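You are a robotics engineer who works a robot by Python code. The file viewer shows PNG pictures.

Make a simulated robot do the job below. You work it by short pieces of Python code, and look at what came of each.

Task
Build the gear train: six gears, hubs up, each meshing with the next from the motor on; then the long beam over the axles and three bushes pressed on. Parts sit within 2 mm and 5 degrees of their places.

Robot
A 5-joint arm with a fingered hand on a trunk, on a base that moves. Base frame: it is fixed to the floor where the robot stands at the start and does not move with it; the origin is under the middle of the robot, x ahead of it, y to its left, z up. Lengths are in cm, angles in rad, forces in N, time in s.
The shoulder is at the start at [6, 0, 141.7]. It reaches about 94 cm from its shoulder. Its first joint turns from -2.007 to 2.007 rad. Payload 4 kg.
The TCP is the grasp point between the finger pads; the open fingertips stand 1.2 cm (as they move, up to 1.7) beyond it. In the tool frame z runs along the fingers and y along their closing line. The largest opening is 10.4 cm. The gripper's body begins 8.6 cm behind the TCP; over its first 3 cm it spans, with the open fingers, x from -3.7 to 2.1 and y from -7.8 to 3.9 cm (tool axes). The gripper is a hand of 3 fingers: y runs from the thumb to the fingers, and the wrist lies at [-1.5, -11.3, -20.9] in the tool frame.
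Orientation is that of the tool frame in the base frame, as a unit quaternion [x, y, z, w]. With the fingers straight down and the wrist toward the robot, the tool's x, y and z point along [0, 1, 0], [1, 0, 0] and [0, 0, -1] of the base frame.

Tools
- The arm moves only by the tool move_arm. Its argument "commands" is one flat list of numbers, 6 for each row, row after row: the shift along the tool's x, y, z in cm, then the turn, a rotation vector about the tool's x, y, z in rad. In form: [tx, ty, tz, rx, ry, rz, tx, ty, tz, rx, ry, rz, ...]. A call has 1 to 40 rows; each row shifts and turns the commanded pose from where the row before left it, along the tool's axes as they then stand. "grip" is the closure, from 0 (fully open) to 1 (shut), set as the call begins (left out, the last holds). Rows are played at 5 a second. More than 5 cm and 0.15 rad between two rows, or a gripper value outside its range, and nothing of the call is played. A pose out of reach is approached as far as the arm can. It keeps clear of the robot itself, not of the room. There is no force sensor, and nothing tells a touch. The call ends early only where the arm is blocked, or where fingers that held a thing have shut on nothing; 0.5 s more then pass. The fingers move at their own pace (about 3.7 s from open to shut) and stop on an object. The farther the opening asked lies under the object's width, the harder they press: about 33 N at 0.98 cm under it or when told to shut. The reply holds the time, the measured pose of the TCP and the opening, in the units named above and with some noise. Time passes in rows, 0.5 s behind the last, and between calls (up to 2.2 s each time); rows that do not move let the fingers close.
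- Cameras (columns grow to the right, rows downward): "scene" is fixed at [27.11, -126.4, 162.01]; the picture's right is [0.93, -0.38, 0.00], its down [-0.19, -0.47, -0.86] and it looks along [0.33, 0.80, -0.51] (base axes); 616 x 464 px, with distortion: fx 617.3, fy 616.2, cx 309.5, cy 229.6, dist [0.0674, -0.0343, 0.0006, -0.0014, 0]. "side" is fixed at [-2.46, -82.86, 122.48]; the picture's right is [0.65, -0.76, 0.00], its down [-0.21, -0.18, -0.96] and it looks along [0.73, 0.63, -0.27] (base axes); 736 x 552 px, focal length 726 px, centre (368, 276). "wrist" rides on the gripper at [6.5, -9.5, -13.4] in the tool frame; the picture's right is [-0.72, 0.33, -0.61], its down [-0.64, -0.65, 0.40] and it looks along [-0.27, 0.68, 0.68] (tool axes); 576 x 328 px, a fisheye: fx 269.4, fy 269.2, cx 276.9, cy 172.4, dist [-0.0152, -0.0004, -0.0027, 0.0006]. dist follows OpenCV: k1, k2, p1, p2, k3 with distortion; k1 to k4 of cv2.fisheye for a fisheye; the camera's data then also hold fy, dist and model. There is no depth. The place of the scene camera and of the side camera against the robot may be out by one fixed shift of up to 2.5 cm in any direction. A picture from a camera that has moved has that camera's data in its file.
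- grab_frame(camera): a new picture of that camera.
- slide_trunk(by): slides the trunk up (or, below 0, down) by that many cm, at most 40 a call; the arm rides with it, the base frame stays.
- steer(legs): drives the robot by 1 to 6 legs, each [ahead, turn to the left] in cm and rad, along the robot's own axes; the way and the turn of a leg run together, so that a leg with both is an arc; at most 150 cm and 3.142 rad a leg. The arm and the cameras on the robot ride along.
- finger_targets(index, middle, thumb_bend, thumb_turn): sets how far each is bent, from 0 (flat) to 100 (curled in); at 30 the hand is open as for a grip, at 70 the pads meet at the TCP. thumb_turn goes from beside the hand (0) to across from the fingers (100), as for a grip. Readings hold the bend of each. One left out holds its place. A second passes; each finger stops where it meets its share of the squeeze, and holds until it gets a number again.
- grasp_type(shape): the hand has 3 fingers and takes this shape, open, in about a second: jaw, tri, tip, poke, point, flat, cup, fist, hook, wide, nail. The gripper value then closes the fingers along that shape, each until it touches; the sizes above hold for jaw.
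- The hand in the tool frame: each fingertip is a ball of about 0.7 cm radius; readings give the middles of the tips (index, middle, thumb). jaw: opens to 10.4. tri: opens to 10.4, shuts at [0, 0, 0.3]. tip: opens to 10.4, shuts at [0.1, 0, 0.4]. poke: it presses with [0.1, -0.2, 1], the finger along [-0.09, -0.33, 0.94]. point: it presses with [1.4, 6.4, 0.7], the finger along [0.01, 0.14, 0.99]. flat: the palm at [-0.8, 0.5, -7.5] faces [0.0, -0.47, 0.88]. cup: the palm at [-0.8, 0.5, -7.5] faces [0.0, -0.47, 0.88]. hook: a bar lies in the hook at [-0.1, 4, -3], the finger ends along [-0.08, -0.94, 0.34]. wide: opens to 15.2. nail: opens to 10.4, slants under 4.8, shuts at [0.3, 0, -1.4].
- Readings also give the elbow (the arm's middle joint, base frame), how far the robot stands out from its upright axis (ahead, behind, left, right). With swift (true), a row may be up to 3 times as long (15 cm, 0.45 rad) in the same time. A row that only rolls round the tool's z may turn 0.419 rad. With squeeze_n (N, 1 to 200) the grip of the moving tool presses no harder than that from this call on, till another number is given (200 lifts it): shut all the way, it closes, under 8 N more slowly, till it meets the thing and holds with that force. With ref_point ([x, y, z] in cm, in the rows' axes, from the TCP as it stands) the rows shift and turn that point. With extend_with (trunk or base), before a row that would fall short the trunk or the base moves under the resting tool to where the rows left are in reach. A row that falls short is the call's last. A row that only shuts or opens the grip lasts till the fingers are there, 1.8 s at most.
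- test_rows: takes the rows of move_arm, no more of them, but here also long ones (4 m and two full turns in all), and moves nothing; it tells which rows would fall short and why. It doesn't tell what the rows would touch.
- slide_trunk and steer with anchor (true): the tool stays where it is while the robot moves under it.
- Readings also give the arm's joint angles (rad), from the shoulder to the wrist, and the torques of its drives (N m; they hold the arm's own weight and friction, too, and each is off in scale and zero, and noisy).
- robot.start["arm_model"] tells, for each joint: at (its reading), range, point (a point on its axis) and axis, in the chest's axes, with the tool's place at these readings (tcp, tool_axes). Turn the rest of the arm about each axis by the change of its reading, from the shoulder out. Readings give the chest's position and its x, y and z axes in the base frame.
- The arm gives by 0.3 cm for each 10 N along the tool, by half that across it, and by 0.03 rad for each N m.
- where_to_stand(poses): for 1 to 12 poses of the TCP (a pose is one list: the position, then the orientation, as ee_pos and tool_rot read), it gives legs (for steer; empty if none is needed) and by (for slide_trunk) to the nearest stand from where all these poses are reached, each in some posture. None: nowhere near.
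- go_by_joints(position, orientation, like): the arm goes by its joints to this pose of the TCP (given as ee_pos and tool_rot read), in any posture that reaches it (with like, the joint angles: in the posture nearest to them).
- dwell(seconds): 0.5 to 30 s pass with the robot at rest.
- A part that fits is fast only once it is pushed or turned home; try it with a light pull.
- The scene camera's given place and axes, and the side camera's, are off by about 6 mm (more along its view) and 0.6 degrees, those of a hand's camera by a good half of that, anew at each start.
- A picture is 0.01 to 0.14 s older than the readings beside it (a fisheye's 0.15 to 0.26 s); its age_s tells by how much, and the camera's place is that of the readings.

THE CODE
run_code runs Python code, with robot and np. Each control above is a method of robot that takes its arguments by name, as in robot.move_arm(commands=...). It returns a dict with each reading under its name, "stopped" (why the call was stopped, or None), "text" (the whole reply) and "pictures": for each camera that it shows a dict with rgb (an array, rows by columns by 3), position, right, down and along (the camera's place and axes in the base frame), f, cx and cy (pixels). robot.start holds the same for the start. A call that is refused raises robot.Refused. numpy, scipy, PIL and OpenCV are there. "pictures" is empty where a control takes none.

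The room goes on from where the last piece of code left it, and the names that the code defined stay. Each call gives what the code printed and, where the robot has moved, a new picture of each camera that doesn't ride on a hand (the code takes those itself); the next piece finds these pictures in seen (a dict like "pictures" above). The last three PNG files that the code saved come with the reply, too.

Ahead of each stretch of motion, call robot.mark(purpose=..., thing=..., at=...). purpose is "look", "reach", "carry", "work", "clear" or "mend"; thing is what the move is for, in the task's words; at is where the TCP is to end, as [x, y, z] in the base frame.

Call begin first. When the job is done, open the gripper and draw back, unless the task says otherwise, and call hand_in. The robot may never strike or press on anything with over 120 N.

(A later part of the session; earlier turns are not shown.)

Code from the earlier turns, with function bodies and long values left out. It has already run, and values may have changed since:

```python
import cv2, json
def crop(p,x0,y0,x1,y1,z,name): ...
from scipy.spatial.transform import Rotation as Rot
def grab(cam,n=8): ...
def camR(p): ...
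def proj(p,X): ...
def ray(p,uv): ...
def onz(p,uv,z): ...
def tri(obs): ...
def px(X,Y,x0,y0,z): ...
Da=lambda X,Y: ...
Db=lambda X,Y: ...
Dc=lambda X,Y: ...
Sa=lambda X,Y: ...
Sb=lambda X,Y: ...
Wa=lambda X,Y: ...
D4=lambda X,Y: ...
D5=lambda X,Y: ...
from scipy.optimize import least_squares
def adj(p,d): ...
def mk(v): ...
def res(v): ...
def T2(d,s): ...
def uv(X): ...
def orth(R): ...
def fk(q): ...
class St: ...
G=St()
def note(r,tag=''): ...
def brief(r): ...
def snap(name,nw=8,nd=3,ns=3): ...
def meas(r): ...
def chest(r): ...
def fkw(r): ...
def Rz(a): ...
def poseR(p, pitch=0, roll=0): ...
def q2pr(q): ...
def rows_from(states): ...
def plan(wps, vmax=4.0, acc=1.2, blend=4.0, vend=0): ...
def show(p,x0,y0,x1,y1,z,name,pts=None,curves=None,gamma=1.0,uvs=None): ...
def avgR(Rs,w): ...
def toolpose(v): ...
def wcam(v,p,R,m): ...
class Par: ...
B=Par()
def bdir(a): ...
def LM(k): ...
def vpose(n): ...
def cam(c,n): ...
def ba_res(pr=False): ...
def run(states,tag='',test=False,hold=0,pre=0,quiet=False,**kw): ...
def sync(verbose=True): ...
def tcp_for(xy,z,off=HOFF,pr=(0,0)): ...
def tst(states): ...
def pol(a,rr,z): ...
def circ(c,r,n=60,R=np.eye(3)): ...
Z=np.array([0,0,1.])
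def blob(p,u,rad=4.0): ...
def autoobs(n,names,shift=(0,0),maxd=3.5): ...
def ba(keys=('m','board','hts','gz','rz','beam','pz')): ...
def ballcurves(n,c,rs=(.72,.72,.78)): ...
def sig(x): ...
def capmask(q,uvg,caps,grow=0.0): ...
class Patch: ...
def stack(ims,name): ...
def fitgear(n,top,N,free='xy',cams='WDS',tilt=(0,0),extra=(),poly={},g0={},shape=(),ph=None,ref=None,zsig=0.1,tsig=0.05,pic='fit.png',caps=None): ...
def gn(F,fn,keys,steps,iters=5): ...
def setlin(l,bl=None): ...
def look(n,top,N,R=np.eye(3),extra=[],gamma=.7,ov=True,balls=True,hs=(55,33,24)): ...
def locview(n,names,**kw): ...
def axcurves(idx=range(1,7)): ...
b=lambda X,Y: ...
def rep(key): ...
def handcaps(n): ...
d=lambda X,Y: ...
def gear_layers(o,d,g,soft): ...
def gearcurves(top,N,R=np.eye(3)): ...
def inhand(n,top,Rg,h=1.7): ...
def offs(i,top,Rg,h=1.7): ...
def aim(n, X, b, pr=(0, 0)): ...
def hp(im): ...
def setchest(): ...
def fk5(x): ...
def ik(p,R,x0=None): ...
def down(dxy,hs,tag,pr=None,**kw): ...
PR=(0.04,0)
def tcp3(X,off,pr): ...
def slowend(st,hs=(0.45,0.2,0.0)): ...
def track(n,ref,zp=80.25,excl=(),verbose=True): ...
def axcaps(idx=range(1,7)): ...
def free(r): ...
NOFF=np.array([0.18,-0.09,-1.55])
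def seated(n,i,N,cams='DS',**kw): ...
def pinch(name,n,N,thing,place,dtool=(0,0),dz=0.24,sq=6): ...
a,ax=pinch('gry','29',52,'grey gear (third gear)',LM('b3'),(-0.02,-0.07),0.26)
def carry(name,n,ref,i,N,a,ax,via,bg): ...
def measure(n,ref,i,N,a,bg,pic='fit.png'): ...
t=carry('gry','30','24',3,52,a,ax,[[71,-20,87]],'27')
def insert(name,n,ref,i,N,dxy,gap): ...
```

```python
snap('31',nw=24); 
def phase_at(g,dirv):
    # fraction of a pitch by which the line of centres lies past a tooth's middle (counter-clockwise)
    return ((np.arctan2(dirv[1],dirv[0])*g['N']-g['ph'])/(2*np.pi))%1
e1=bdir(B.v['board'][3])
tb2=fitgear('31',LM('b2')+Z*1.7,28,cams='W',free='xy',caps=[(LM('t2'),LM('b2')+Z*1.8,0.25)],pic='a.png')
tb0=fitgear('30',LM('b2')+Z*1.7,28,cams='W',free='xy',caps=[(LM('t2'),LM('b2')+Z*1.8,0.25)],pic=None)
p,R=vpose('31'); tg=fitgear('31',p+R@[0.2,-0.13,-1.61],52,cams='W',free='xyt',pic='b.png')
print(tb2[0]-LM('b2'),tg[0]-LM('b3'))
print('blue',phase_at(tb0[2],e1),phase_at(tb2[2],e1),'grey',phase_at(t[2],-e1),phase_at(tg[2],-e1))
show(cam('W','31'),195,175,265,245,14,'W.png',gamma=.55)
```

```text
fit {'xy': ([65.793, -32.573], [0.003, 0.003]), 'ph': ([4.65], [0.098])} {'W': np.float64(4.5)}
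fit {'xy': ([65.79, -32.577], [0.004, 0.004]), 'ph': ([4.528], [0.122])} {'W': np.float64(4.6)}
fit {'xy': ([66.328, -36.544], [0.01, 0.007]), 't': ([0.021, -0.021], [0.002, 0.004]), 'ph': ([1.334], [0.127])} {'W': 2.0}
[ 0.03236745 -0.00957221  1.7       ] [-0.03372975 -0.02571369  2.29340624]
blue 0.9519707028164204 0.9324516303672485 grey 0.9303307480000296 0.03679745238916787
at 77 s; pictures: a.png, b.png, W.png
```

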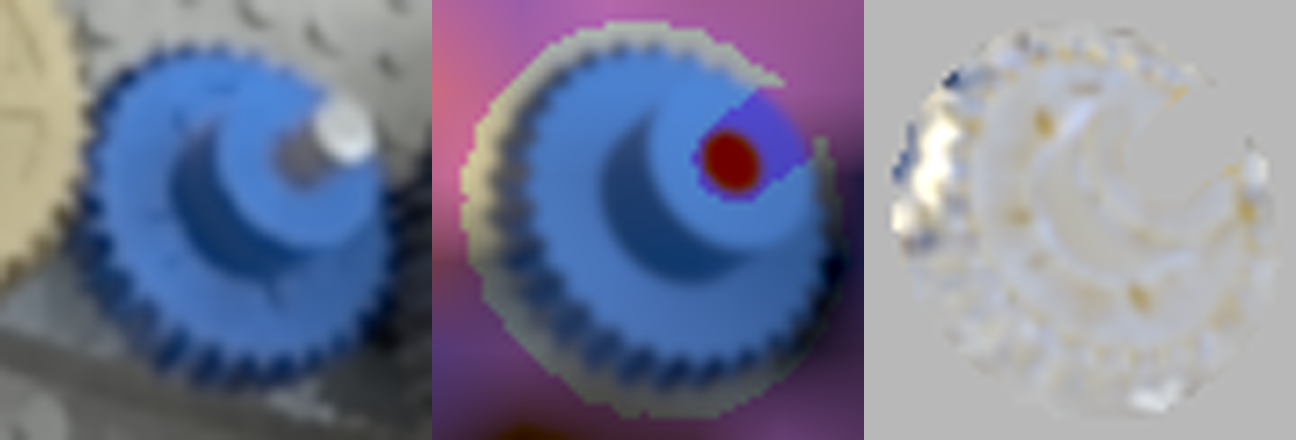

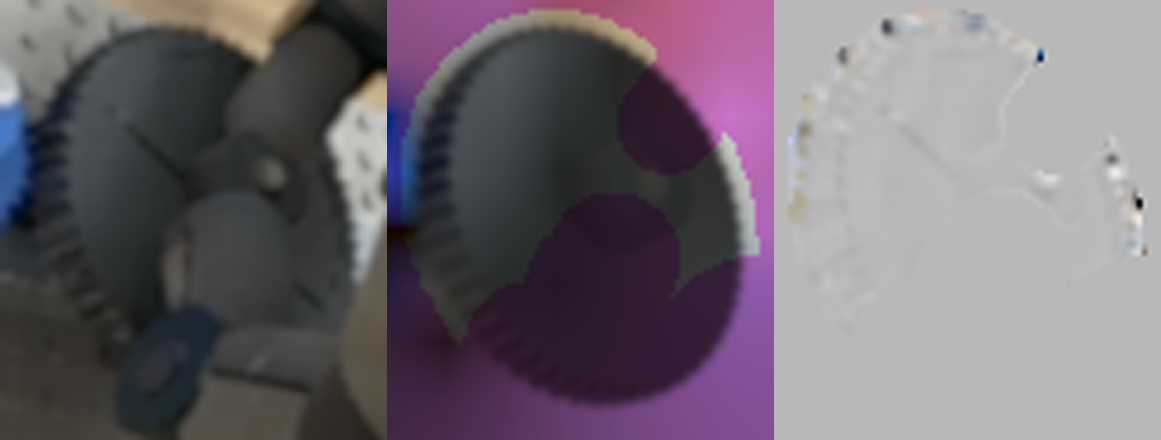

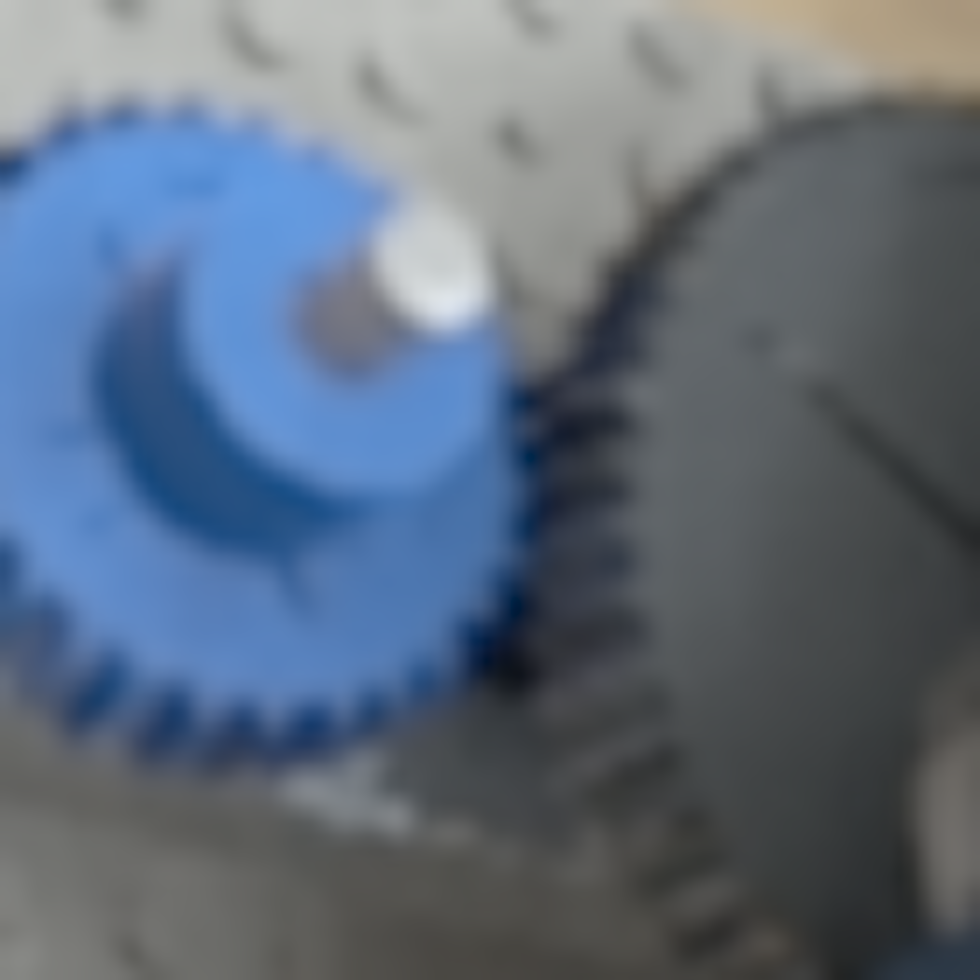

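```python
def twisted(dyaw,piv,dz=0,base=None):
    p0,pr0=(G.p,G.pr) if base is None else (base[:3],base[3:]); R0=poseR(p0,*pr0); X=p0+R0@piv+Z*dz
    def f(x):
        w=tcp3(X,piv,(pr0[0],x[0])); return [Rot.from_matrix(poseR(w[:3],*w[3:])@R0.T).as_rotvec()[2]-dyaw]
    x=least_squares(f,[pr0[1]]).x; return tcp3(X,piv,(pr0[0],x[0]))
piv=np.array([0.21,-0.17,-1.1])
robot.mark(purpose='work',thing='grey gear (third gear)',at=[G.p[0],G.p[1],81.65])
G_d=np.array([-0.04,0,0,0,0])
st=[twisted(0.01,piv,0.2)+G_d,twisted(0.05,piv,0.22)+G_d,twisted(0.053,piv,0.05)+G_d,twisted(0.053,piv,-0.12)+G_d]; print(np.round(st,3))
r=run(st,'gry_twist',hold=2)
if free(r): r=down((0,0),(0.15,0.3),'gry_seat',hold=2)
snap('32'); track('32','30')
look('32',LM('b3')+Z*1.2,0,extra=gearcurves(LM('b3')+Z*1.7,52)+axcurves([3]),balls=False,hs=(73,41,24))
```

```text
[[ 66.48  -36.763  82.252   0.04   -0.012]
 [ 66.483 -36.788  82.278   0.04   -0.059]
 [ 66.483 -36.79   82.109   0.04   -0.062]
 [ 66.483 -36.79   81.939   0.04   -0.062]]
t 78.3 stopped None pos [66.52, -36.9, 81.89] rot [0.775, 0.632, -0.003, 0.027] gap 0.89 
  tips [[0.27, 1.07, -1.37], [-0.88, -0.28, -5.83], [0.24, -1.29, -1.43]] bend [74.0, 100.0, 50.0, 100.0] 
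  q [-0.604, 1.07, 0.0, 2.318, 0.0, -0.93, -0.065] tq [0.05, -21.35, 2.41, -0.12, -0.06, -0.34, -0.14] chest [24.77, -23.86, 124.66] base [25.02, -24.13, -0.859]
  cmd [ 66.48 -36.79  81.94] meas-cmd [ 0.04 -0.11 -0.05] [0.001  0.0005 0.0012] fk-cmd [-0.11 -0.08 -0.1 ] [ 0.0025 -0.002   0.0014]
  EXTRA ["joints allow a turn about the tool's z of: [0.0, 0.0]"]
t 79.2 stopped None pos [66.58, -36.97, 81.58] rot [0.775, 0.632, -0.005, 0.028] gap 0.9 
  tips [[0.27, 1.07, -1.37], [-0.88, -0.28, -5.83], [0.34, -1.29, -1.51]] bend [74.0, 100.0, 50.0, 100.0] 
  q [-0.604, 1.079, 0.0, 2.311, 0.0, -0.934, -0.065] tq [0.07, -20.76, 2.17, -0.32, -0.04, -0.51, -0.12] chest [24.77, -23.86, 124.66] base [25.02, -24.13, -0.859]
  cmd [ 66.48 -36.79  81.64] meas-cmd [ 0.1  -0.18 -0.06] [ 0.002  -0.0039  0.0011] fk-cmd [-0.03 -0.1  -0.05] [ 0.0005 -0.0021  0.0014]
  EXTRA ["joints allow a turn about the tool's z of: [0.0, 0.0]"]
track 32 106 med px 0.26 d [-0.068 -0.024  0.041 -0.    -0.     0.001] pose [ 66.441 -36.927  81.641] -cmd [-0.042 -0.137  0.002]
W crop 198 145 6; D crop 408 354 8; S crop 298 306 10;
at 79 s; pictures: scene, side, look.png
```

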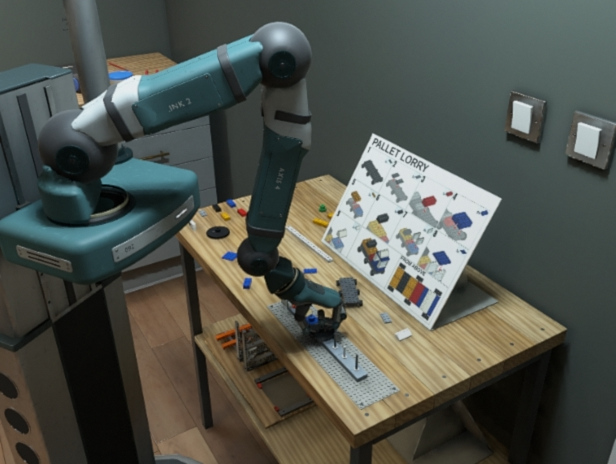

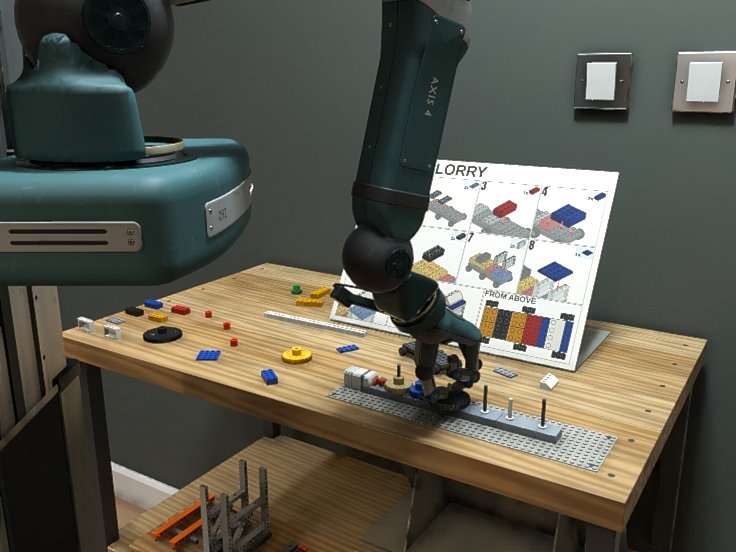

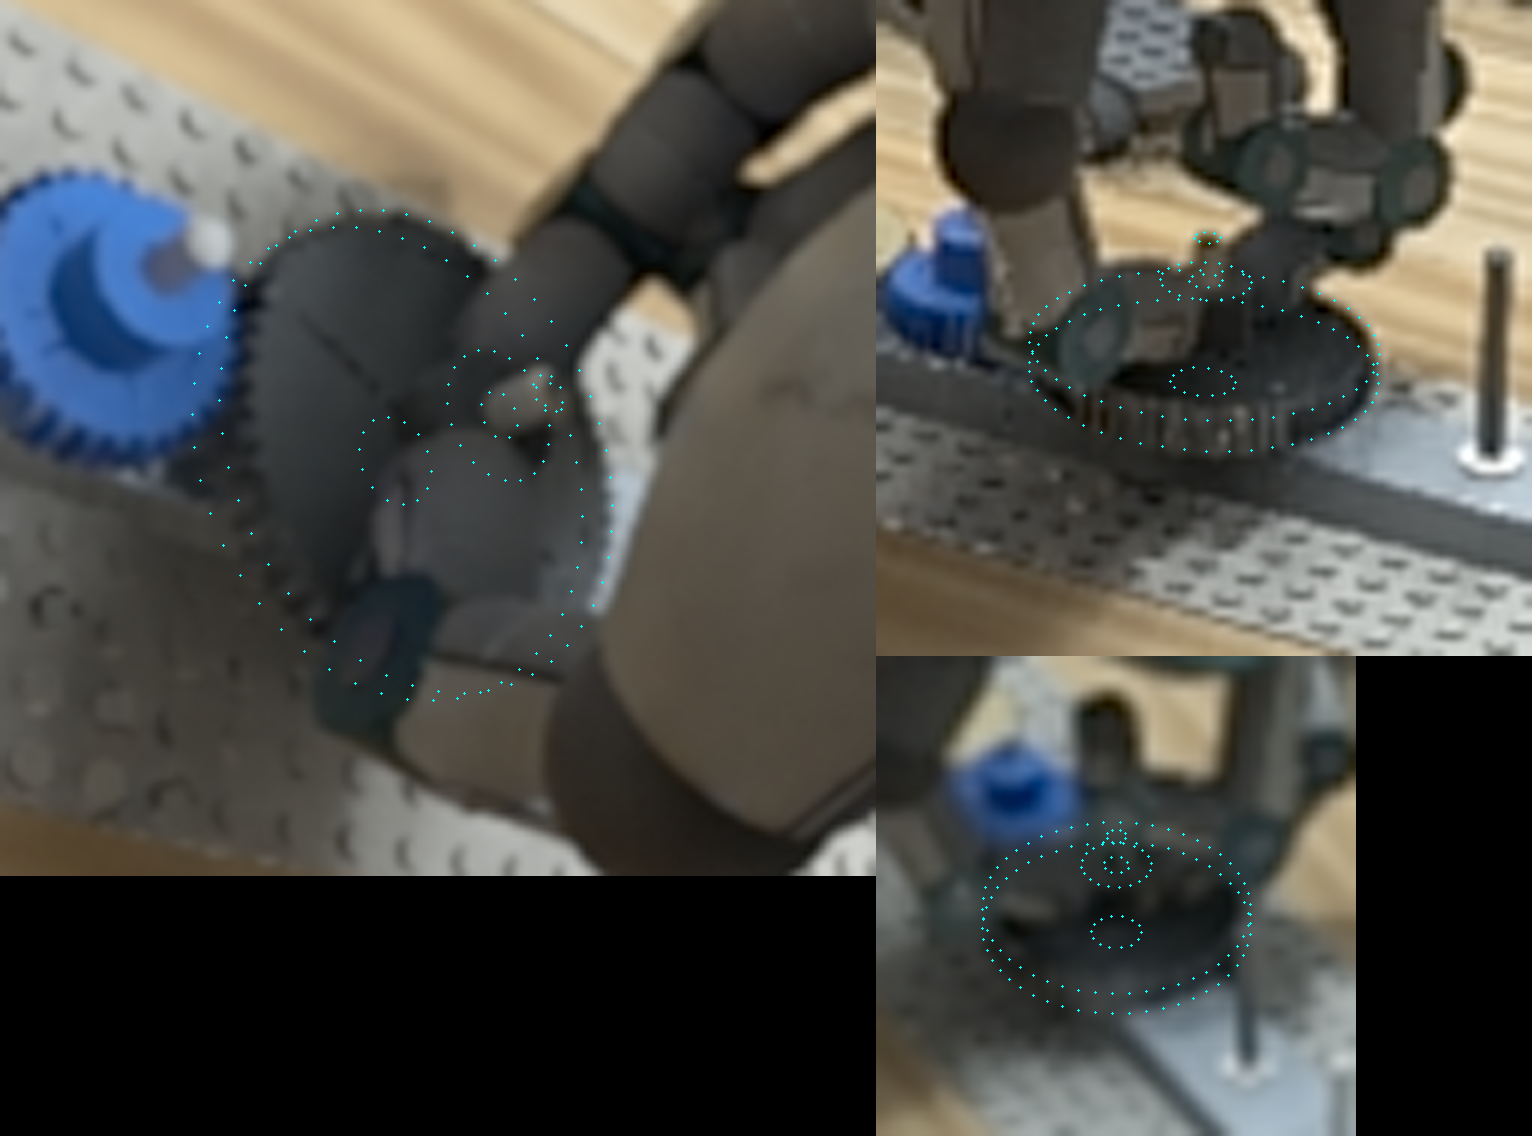

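```python
def release_and_go(name,thing0,nxt,thing,N,n,via,i,N0):
    robot.mark(purpose='clear',thing=thing0,at=(G.p+[0,0,4]).tolist())
    g=tcp3(LM(nxt),NOFF,PR)
    st=plan([np.r_[G.p[:2],86.5,PR]]+[np.r_[x,PR] for x in via]+[np.r_[g[:2],85,PR],g+[0,0,2.2,0,0]],blend=2.5,acc=1.0,vmax=4)
    st=np.vstack([st,st[-1]-[0,0,0.35,0,0]])
    run([np.r_[G.p,G.pr]],name+'_open',grip=0.70,squeeze_n=200,quiet=True); G.placed=i
    robot.mark(purpose='reach',thing=thing,at=g[:3].tolist())
    run(st,nxt+'_hover',hold=3); snap(n,nw=10)
    tb=fitgear(n,LM(nxt),N,free='xy',cams='W')[0]; inhand(n,tb,np.eye(3)); print(tb-LM(nxt))
    seated(n,i,N0,cams='D' if nxt=='yel' else 'DS')
    show(cam('D',n),335,350,585,450,6,'a.png'); show(cam('W',n),0,0,576,328,2,'w.png'); return tb
tb=release_and_go('gry','grey gear (third gear)','yel','yellow gear (fourth gear)',44,'33',[[69.5,-22,86.3]],3,52)
```

```text
cmd [ 66.48 -36.79  81.64] meas-cmd [ 0.1  -0.17 -0.07] [0.0026 0.0017 0.0028] fk-cmd [-0.03 -0.1  -0.05] [ 0.0005 -0.0008  0.0031]
  EXTRA ["joints allow a turn about the tool's z of: [0.0, 0.0]"]
t 84.0 stopped None pos [66.25, -9.66, 82.1] rot [0.541, 0.841, 0.016, 0.01] gap 3.09 
  tips [[0.23, 2.31, -1.41], [-0.94, -0.4, -4.76], [0.19, -2.38, -1.51]] bend [70.0, 93.0, 50.0, 100.0] 
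  q [-1.285, 1.056, 0.0, 2.232, 0.0, -0.829, -0.002] tq [-0.1, -22.98, 2.36, -0.8, -0.03, -0.53, -0.12] chest [24.78, -23.86, 124.66] base [25.02, -24.13, -0.859]
  cmd [66.34 -9.64 82.03] meas-cmd [-0.09 -0.02  0.07] [0.0023 0.0004 0.0012] fk-cmd [-0.03  0.   -0.04] [ 0.0035 -0.0013 -0.0001]
  EXTRA ["joints allow a turn about the tool's z of: [0.0, 0.0]"]
fit {'xy': ([66.108, -9.572], [0.006, 0.007]), 'ph': ([3.516], [0.184])} {'W': np.float64(4.2)}
in hand: top [ 0.139 -0.157  0.369] axis [-0.001  0.037 -0.999] bottom [ 0.14  -0.22   2.068]
[-0.02335019 -0.03658681  0.        ]
fit {'xy': ([66.351, -36.545], [0.043, 0.029]), 'z': ([83.203], [0.023]), 't': ([0.0, 0.001], [0.004, 0.003]), 'ph': ([5.56], [0.333])} {'D': np.float64(7.7)}
seated 3 [-0.011 -0.027 -0.008]
at 84 s; pictures: scene, side, fit.png, a.png, w.png
```

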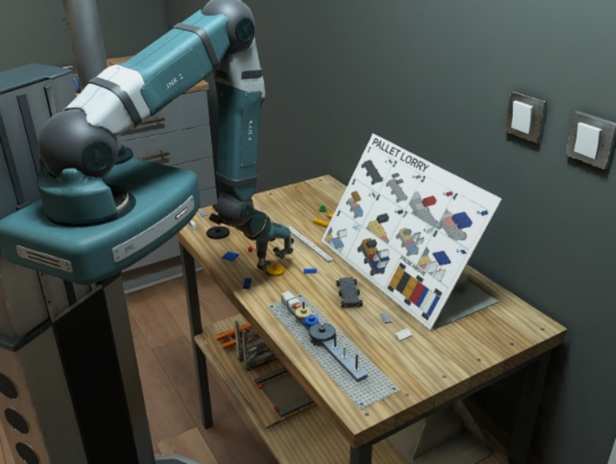

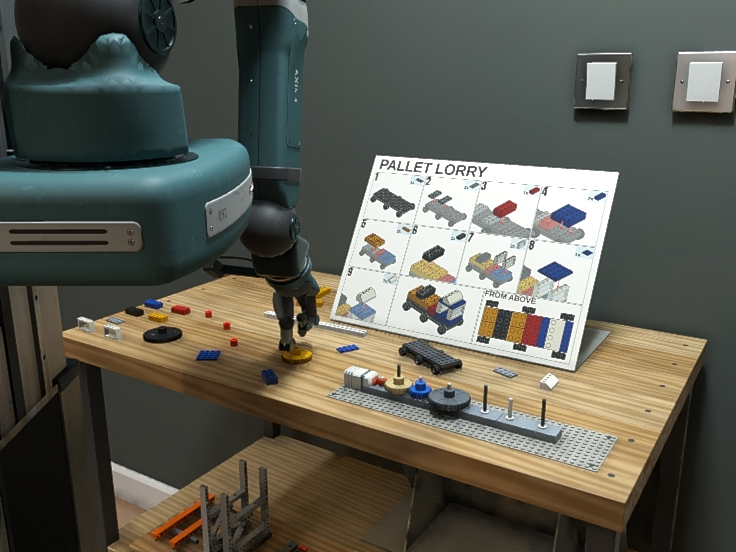

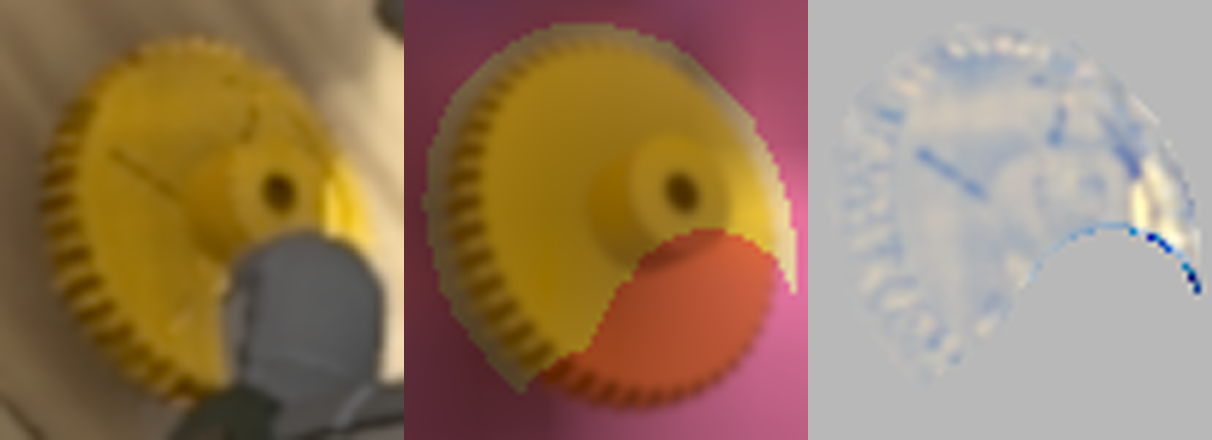

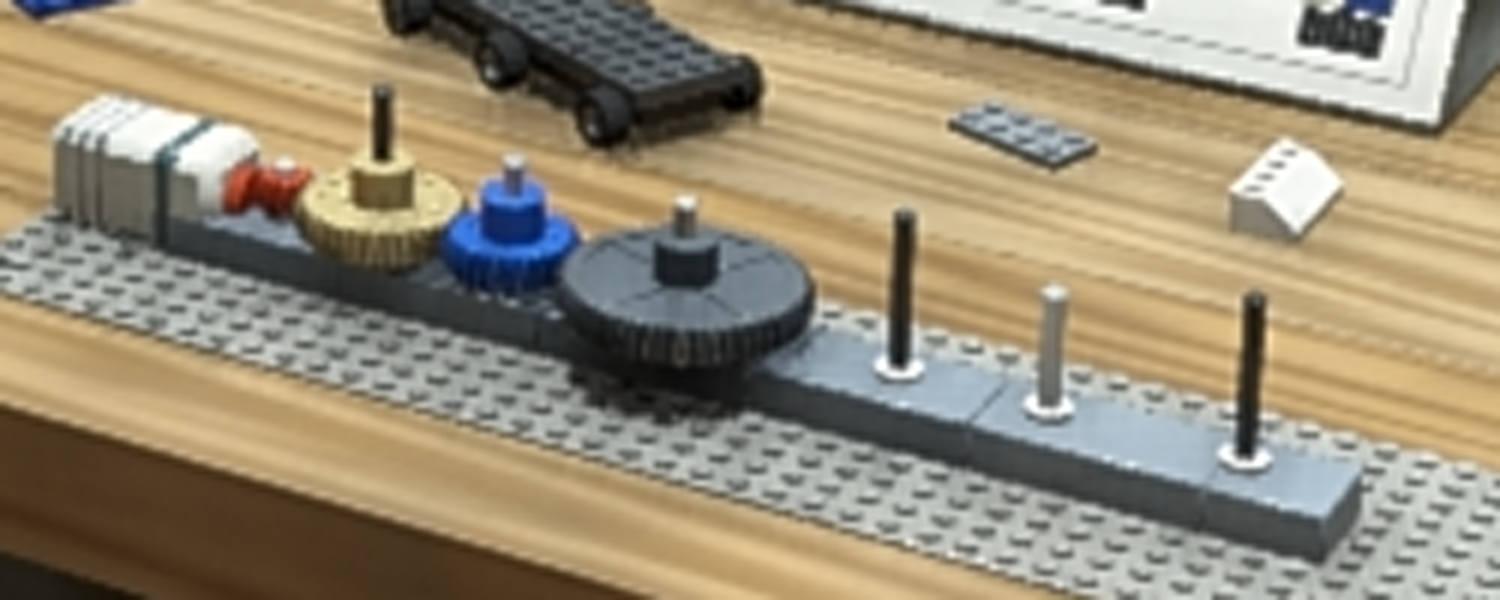

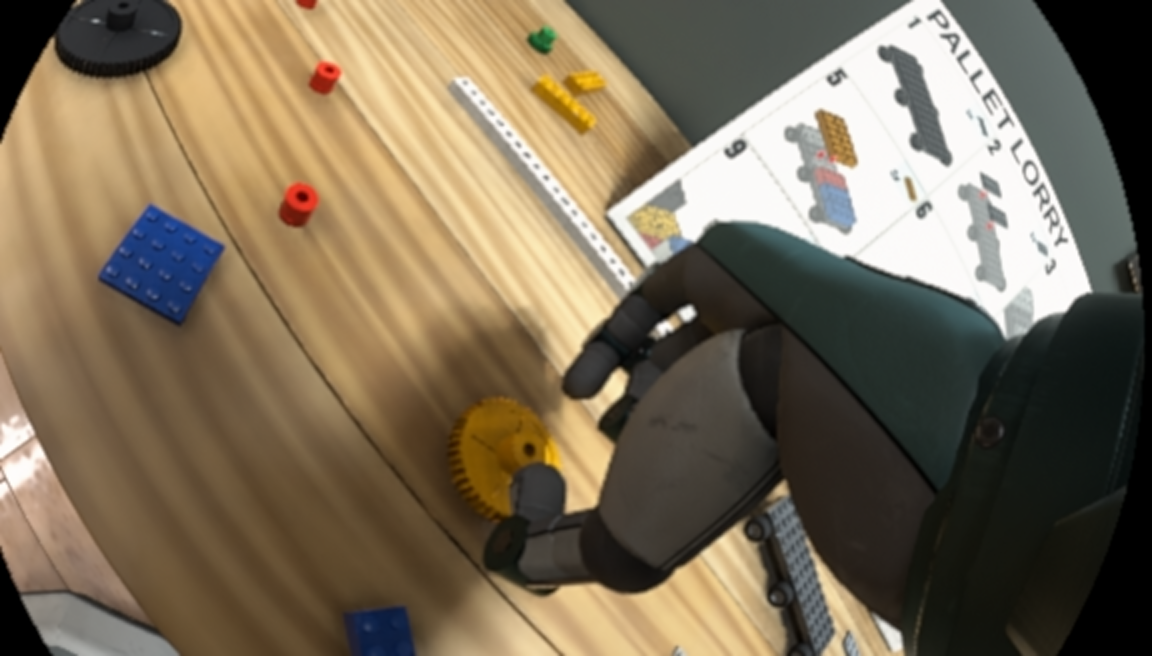

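```python
def pick(name,n0,n1,n2,tb,N,thing,place):
    w=aim(n0,tb,NOFF,PR); w0=tcp3(tb,NOFF,PR); w=(2*w+w0)/3; w[2]=tb[2]-1.55+0.2
    run(plan([w],acc=0.5,vmax=0.8),name+'_down',grip=0.79,hold=3); snap(n1,nd=1,ns=1)
    t=fitgear(n1,tb,N,free='xy',cams='W',pic=None); a,_=inhand(n1,*t[:2])
    assert np.linalg.norm(a[:2]-NOFF[:2])<0.25
    return pinch(name,n2,N,thing,place,0.8*(a[:2]-NOFF[:2]),float(np.clip(a[2]+1.66,0.2,0.36)))
a,ax=pick('yel','33','34','35',tb,44,'yellow gear (fourth gear)',LM('b4'))
```

```text
t 85.5 stopped None pos [66.38, -9.66, 80.27] rot [0.541, 0.841, 0.015, 0.011] gap 2.18 
  tips [[0.22, 1.79, -1.37], [-0.94, -0.4, -4.76], [0.2, -1.94, -1.52]] bend [72.0, 93.0, 50.0, 100.0] 
  q [-1.285, 1.112, 0.0, 2.196, 0.0, -0.848, -0.002] tq [-0.31, -22.92, 2.74, -0.78, -0.03, -0.48, -0.1] chest [24.77, -23.87, 124.66] base [25.02, -24.14, -0.859]
  cmd [66.35 -9.67 80.38] meas-cmd [ 0.03  0.01 -0.11] [ 0.0029 -0.0023  0.0002] fk-cmd [-0.07  0.01 -0.13] [ 0.0044 -0.0013 -0.0008]
  EXTRA ["joints allow a turn about the tool's z of: [0.0, 0.0]"]
fit {'xy': ([66.152, -9.544], [0.007, 0.006]), 'ph': ([3.201], [0.164])} {'W': np.float64(4.0)}
in hand: top [ 0.18  -0.083 -1.433] axis [-0.001  0.037 -0.999] bottom [ 0.182 -0.147  0.266]
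t 88.1 stopped None pos [66.36, -9.76, 80.19] rot [0.541, 0.841, 0.015, 0.011] gap 0.81 
  tips [[0.36, 0.97, -1.27], [-0.94, -0.22, -5.92], [0.29, -1.2, -1.46]] bend [74.0, 100.0, 50.0, 100.0] 
  q [-1.285, 1.117, 0.0, 2.192, 0.0, -0.85, -0.002] tq [-0.23, -22.38, 2.43, -0.61, -0.05, -0.38, -0.1] chest [24.76, -23.87, 124.66] base [25.02, -24.14, -0.859]
  cmd [66.36 -9.67 80.15] meas-cmd [ 0.   -0.09  0.04] [ 0.0029 -0.0023  0.0002] fk-cmd [-0.05  0.03 -0.05] [ 0.0033 -0.0012 -0.0009]
  EXTRA ["joints allow a turn about the tool's z of: [0.0, 0.0]"]
Traceback (most recent call last):
  File "code60", line 8, in <module>
    a,ax=pick('yel','33','34','35',tb,44,'yellow gear (fourth gear)',LM('b4'))
         ~~~~^^^^^^^^^^^^^^^^^^^^^^^^^^^^^^^^^^^^^^^^^^^^^^^^^^^^^^^^^^^^^^^^^
  File "code60", line 7, in pick
    return pinch(name,n2,N,thing,place,0.8*(a[:2]-NOFF[:2]),float(np.clip(a[2]+1.66,0.2,0.36)))
  File "code54", line 5, in pinch
    tips=np.array(r['fingertips']); assert 2.2<tips[0,1]-tips[2,1]<2.85
                                           ^^^^^^^^^^^^^^^^^^^^^^^^^^^^
AssertionError
at 88 s; pictures: scene, side
```

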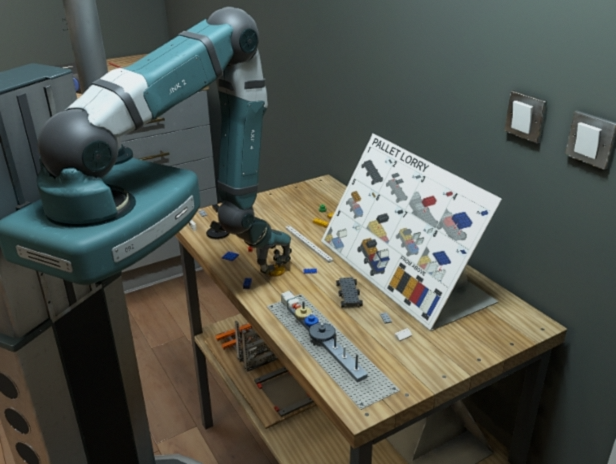

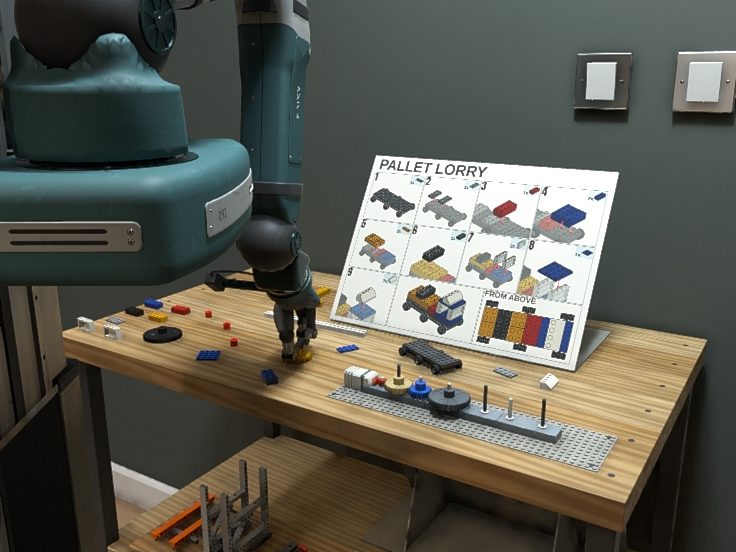

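```python
snap('35a',nd=2,ns=1); p,R=vpose('35a'); t=fitgear('35a',p+R@[0.2,-0.09,-1.57],44,free='xyt',cams='W',pic=None); inhand('35a',*t[:2]); look('35a',t[0],44,t[1])
```

```text
fit {'xy': ([66.1, -9.545], [0.014, 0.013]), 't': ([0.023, 0.014], [0.011, 0.009]), 'ph': ([1.484], [0.246])} {'W': np.float64(4.3)}
in hand: top [ 0.247 -0.099 -1.57 ] axis [-0.028  0.041 -0.999] bottom [ 0.294 -0.169  0.128]
W crop 222 162 8; D crop 263 318 10; S crop 251 243 10;
at 88 s; pictures: look.png
```

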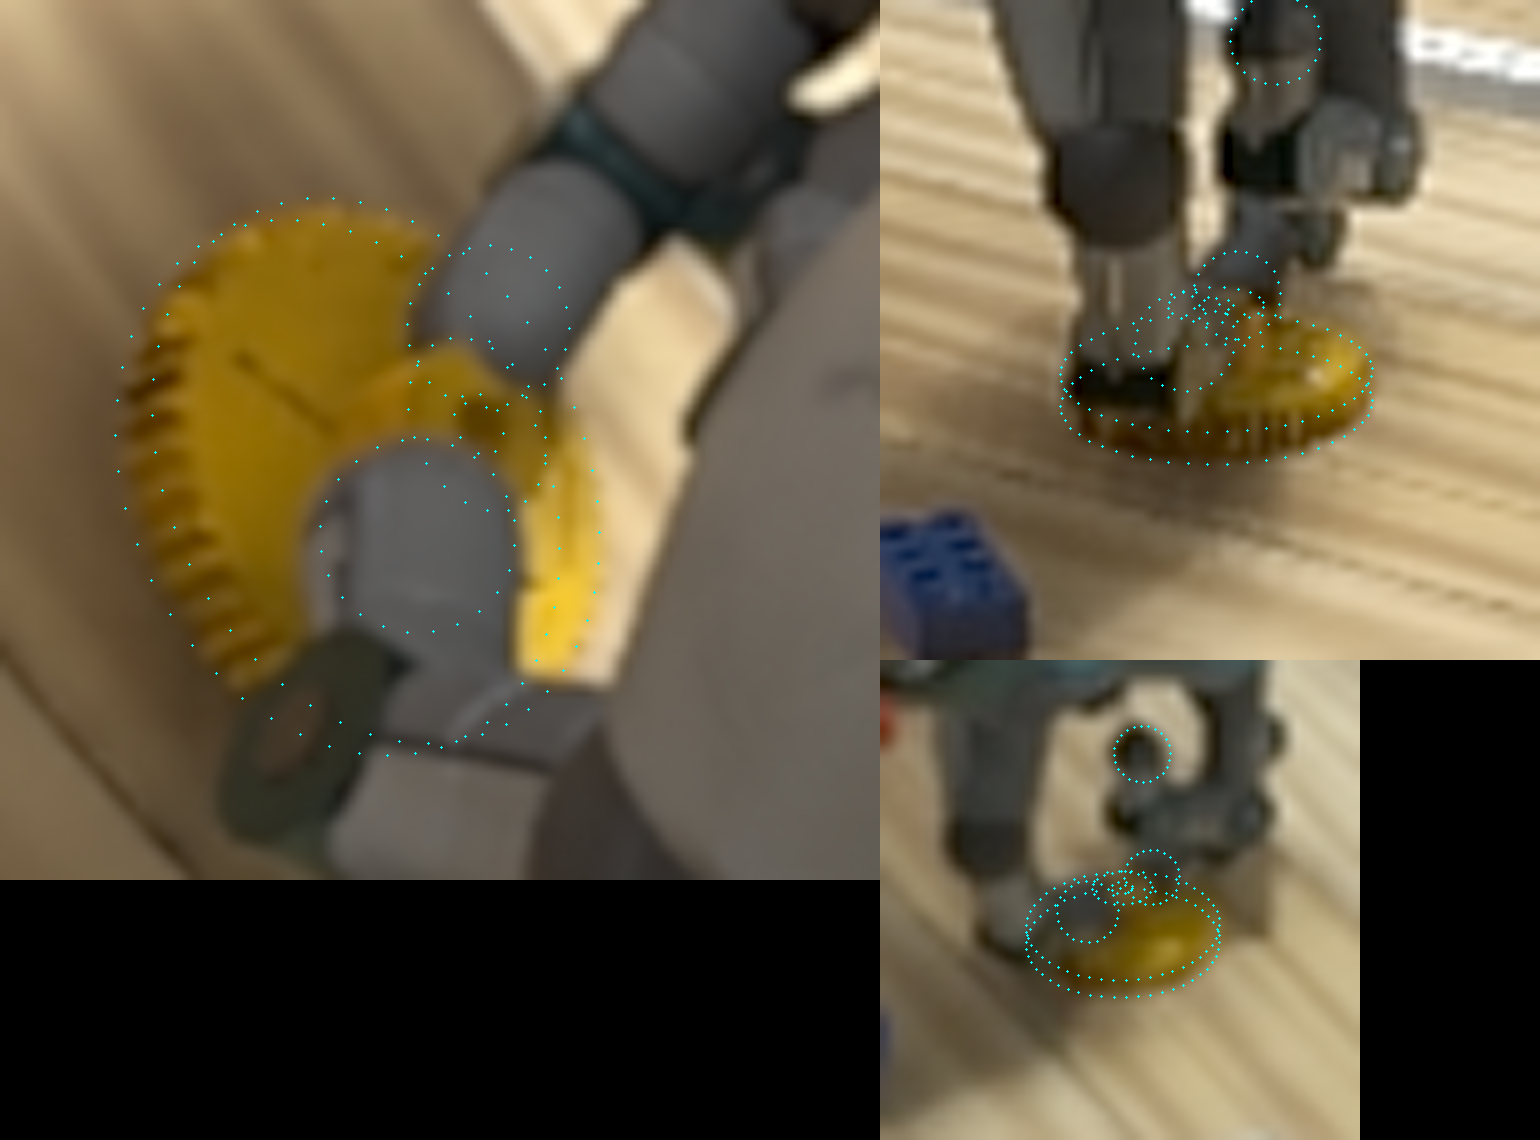

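```python
robot.mark(purpose='carry',thing='yellow gear (fourth gear)',at=(LM('b4')+[0,0,0.1]).tolist())
a=np.array([0.25,-0.14,-1.62]); ax=np.array([0,0.045,-1])
t=carry('yel','36','30',4,44,a,ax,[[69.5,-22,87]],'33')
def mesh(n,i,Np,t):
    tp_=fitgear(n,LM('b%d'%(i-1))+Z*1.7,Np,cams='W',free='xy',extra=[(LM('t%d'%(i-1)),LM('b%d'%(i-1))+Z*1.8,0.25)],poly=dict(W=[cv2.convexHull(proj(cam('W',n),np.vstack(gearcurves(t[0],t[2]['N']+1))).astype(np.float32))[:,0]]),pic='a.png')
    s_=(phase_at(tp_[2],e1)+phase_at(t[2],-e1))%1; dy=(s_-0.5)*2*np.pi/t[2]['N']
    print('prev gear off',(tp_[0]-LM('b%d'%(i-1)))[:2].round(3),'phase sum',round(s_,2),'turn ccw by',round(dy,3)); return dy
dy=mesh('36',4,52,t)
```

```text
t 92.2 stopped None pos [67.18, -41.46, 85.24] rot [0.824, 0.566, 0.012, 0.017] gap 0.79 
  tips [[0.36, 0.97, -1.27], [-0.94, -0.22, -5.92], [0.29, -1.38, -1.45]] bend [74.0, 100.0, 50.0, 100.0] 
  q [-0.494, 0.953, 0.0, 2.334, 0.0, -0.831, 0.003] tq [-0.4, -21.46, 2.6, -0.92, -0.03, -0.54, -0.12] chest [24.77, -23.88, 124.66] base [25.02, -24.14, -0.859]
  cmd [ 67.19 -41.57  85.42] meas-cmd [-0.01  0.11 -0.18] [-0.0016  0.0005  0.0015] fk-cmd [-0.06  0.13 -0.23] [0.0004 0.0018 0.0008]
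  EXTRA ["joints allow a turn about the tool's z of: [0.0, 0.0]"]
track 36 95 med px 0.48 d [-0.006 -0.072  0.028  0.    -0.     0.004] pose [ 67.18  -41.547  85.237] -cmd [-0.013  0.027 -0.184]
fit {'xy': ([67.049, -41.201], [0.012, 0.01]), 't': ([0.006, 0.026], [0.004, 0.006]), 'ph': ([4.227], [0.149])} {'W': np.float64(3.8)}
bottom-axle tip [-0.079  0.073  0.369] top-axle [-0.035  0.063  2.068] axis [ 0.026 -0.006  1.   ]
fit {'xy': ([67.017, -41.201], [0.009, 0.006]), 'z': ([86.812], [0.007]), 't': ([0.002, 0.001], [0.004, 0.003]), 'ph': ([4.175], [0.134])} {'W': np.float64(3.8), 'D': np.float64(6.8), 'S': np.float64(7.2)}
in hand: top [ 0.27  -0.212 -1.584] axis [ 0.001  0.042 -0.999] bottom [ 0.268 -0.283  0.114]
bottom-axle tip [-0.068  0.067  0.33 ] top-axle [-0.066  0.063  2.03 ] axis [ 0.001 -0.002  1.   ]
W crop 189 152 6; D crop 444 344 8; S crop 310 309 10; 
fit {'xy': ([66.438, -36.603], [0.002, 0.002]), 'ph': ([5.45], [0.053])} {'W': np.float64(3.0)}
prev gear off [ 0.076 -0.085] phase sum 0.77 turn ccw by 0.039
at 92 s; pictures: scene, side, fit.png, look.png, a.png
```

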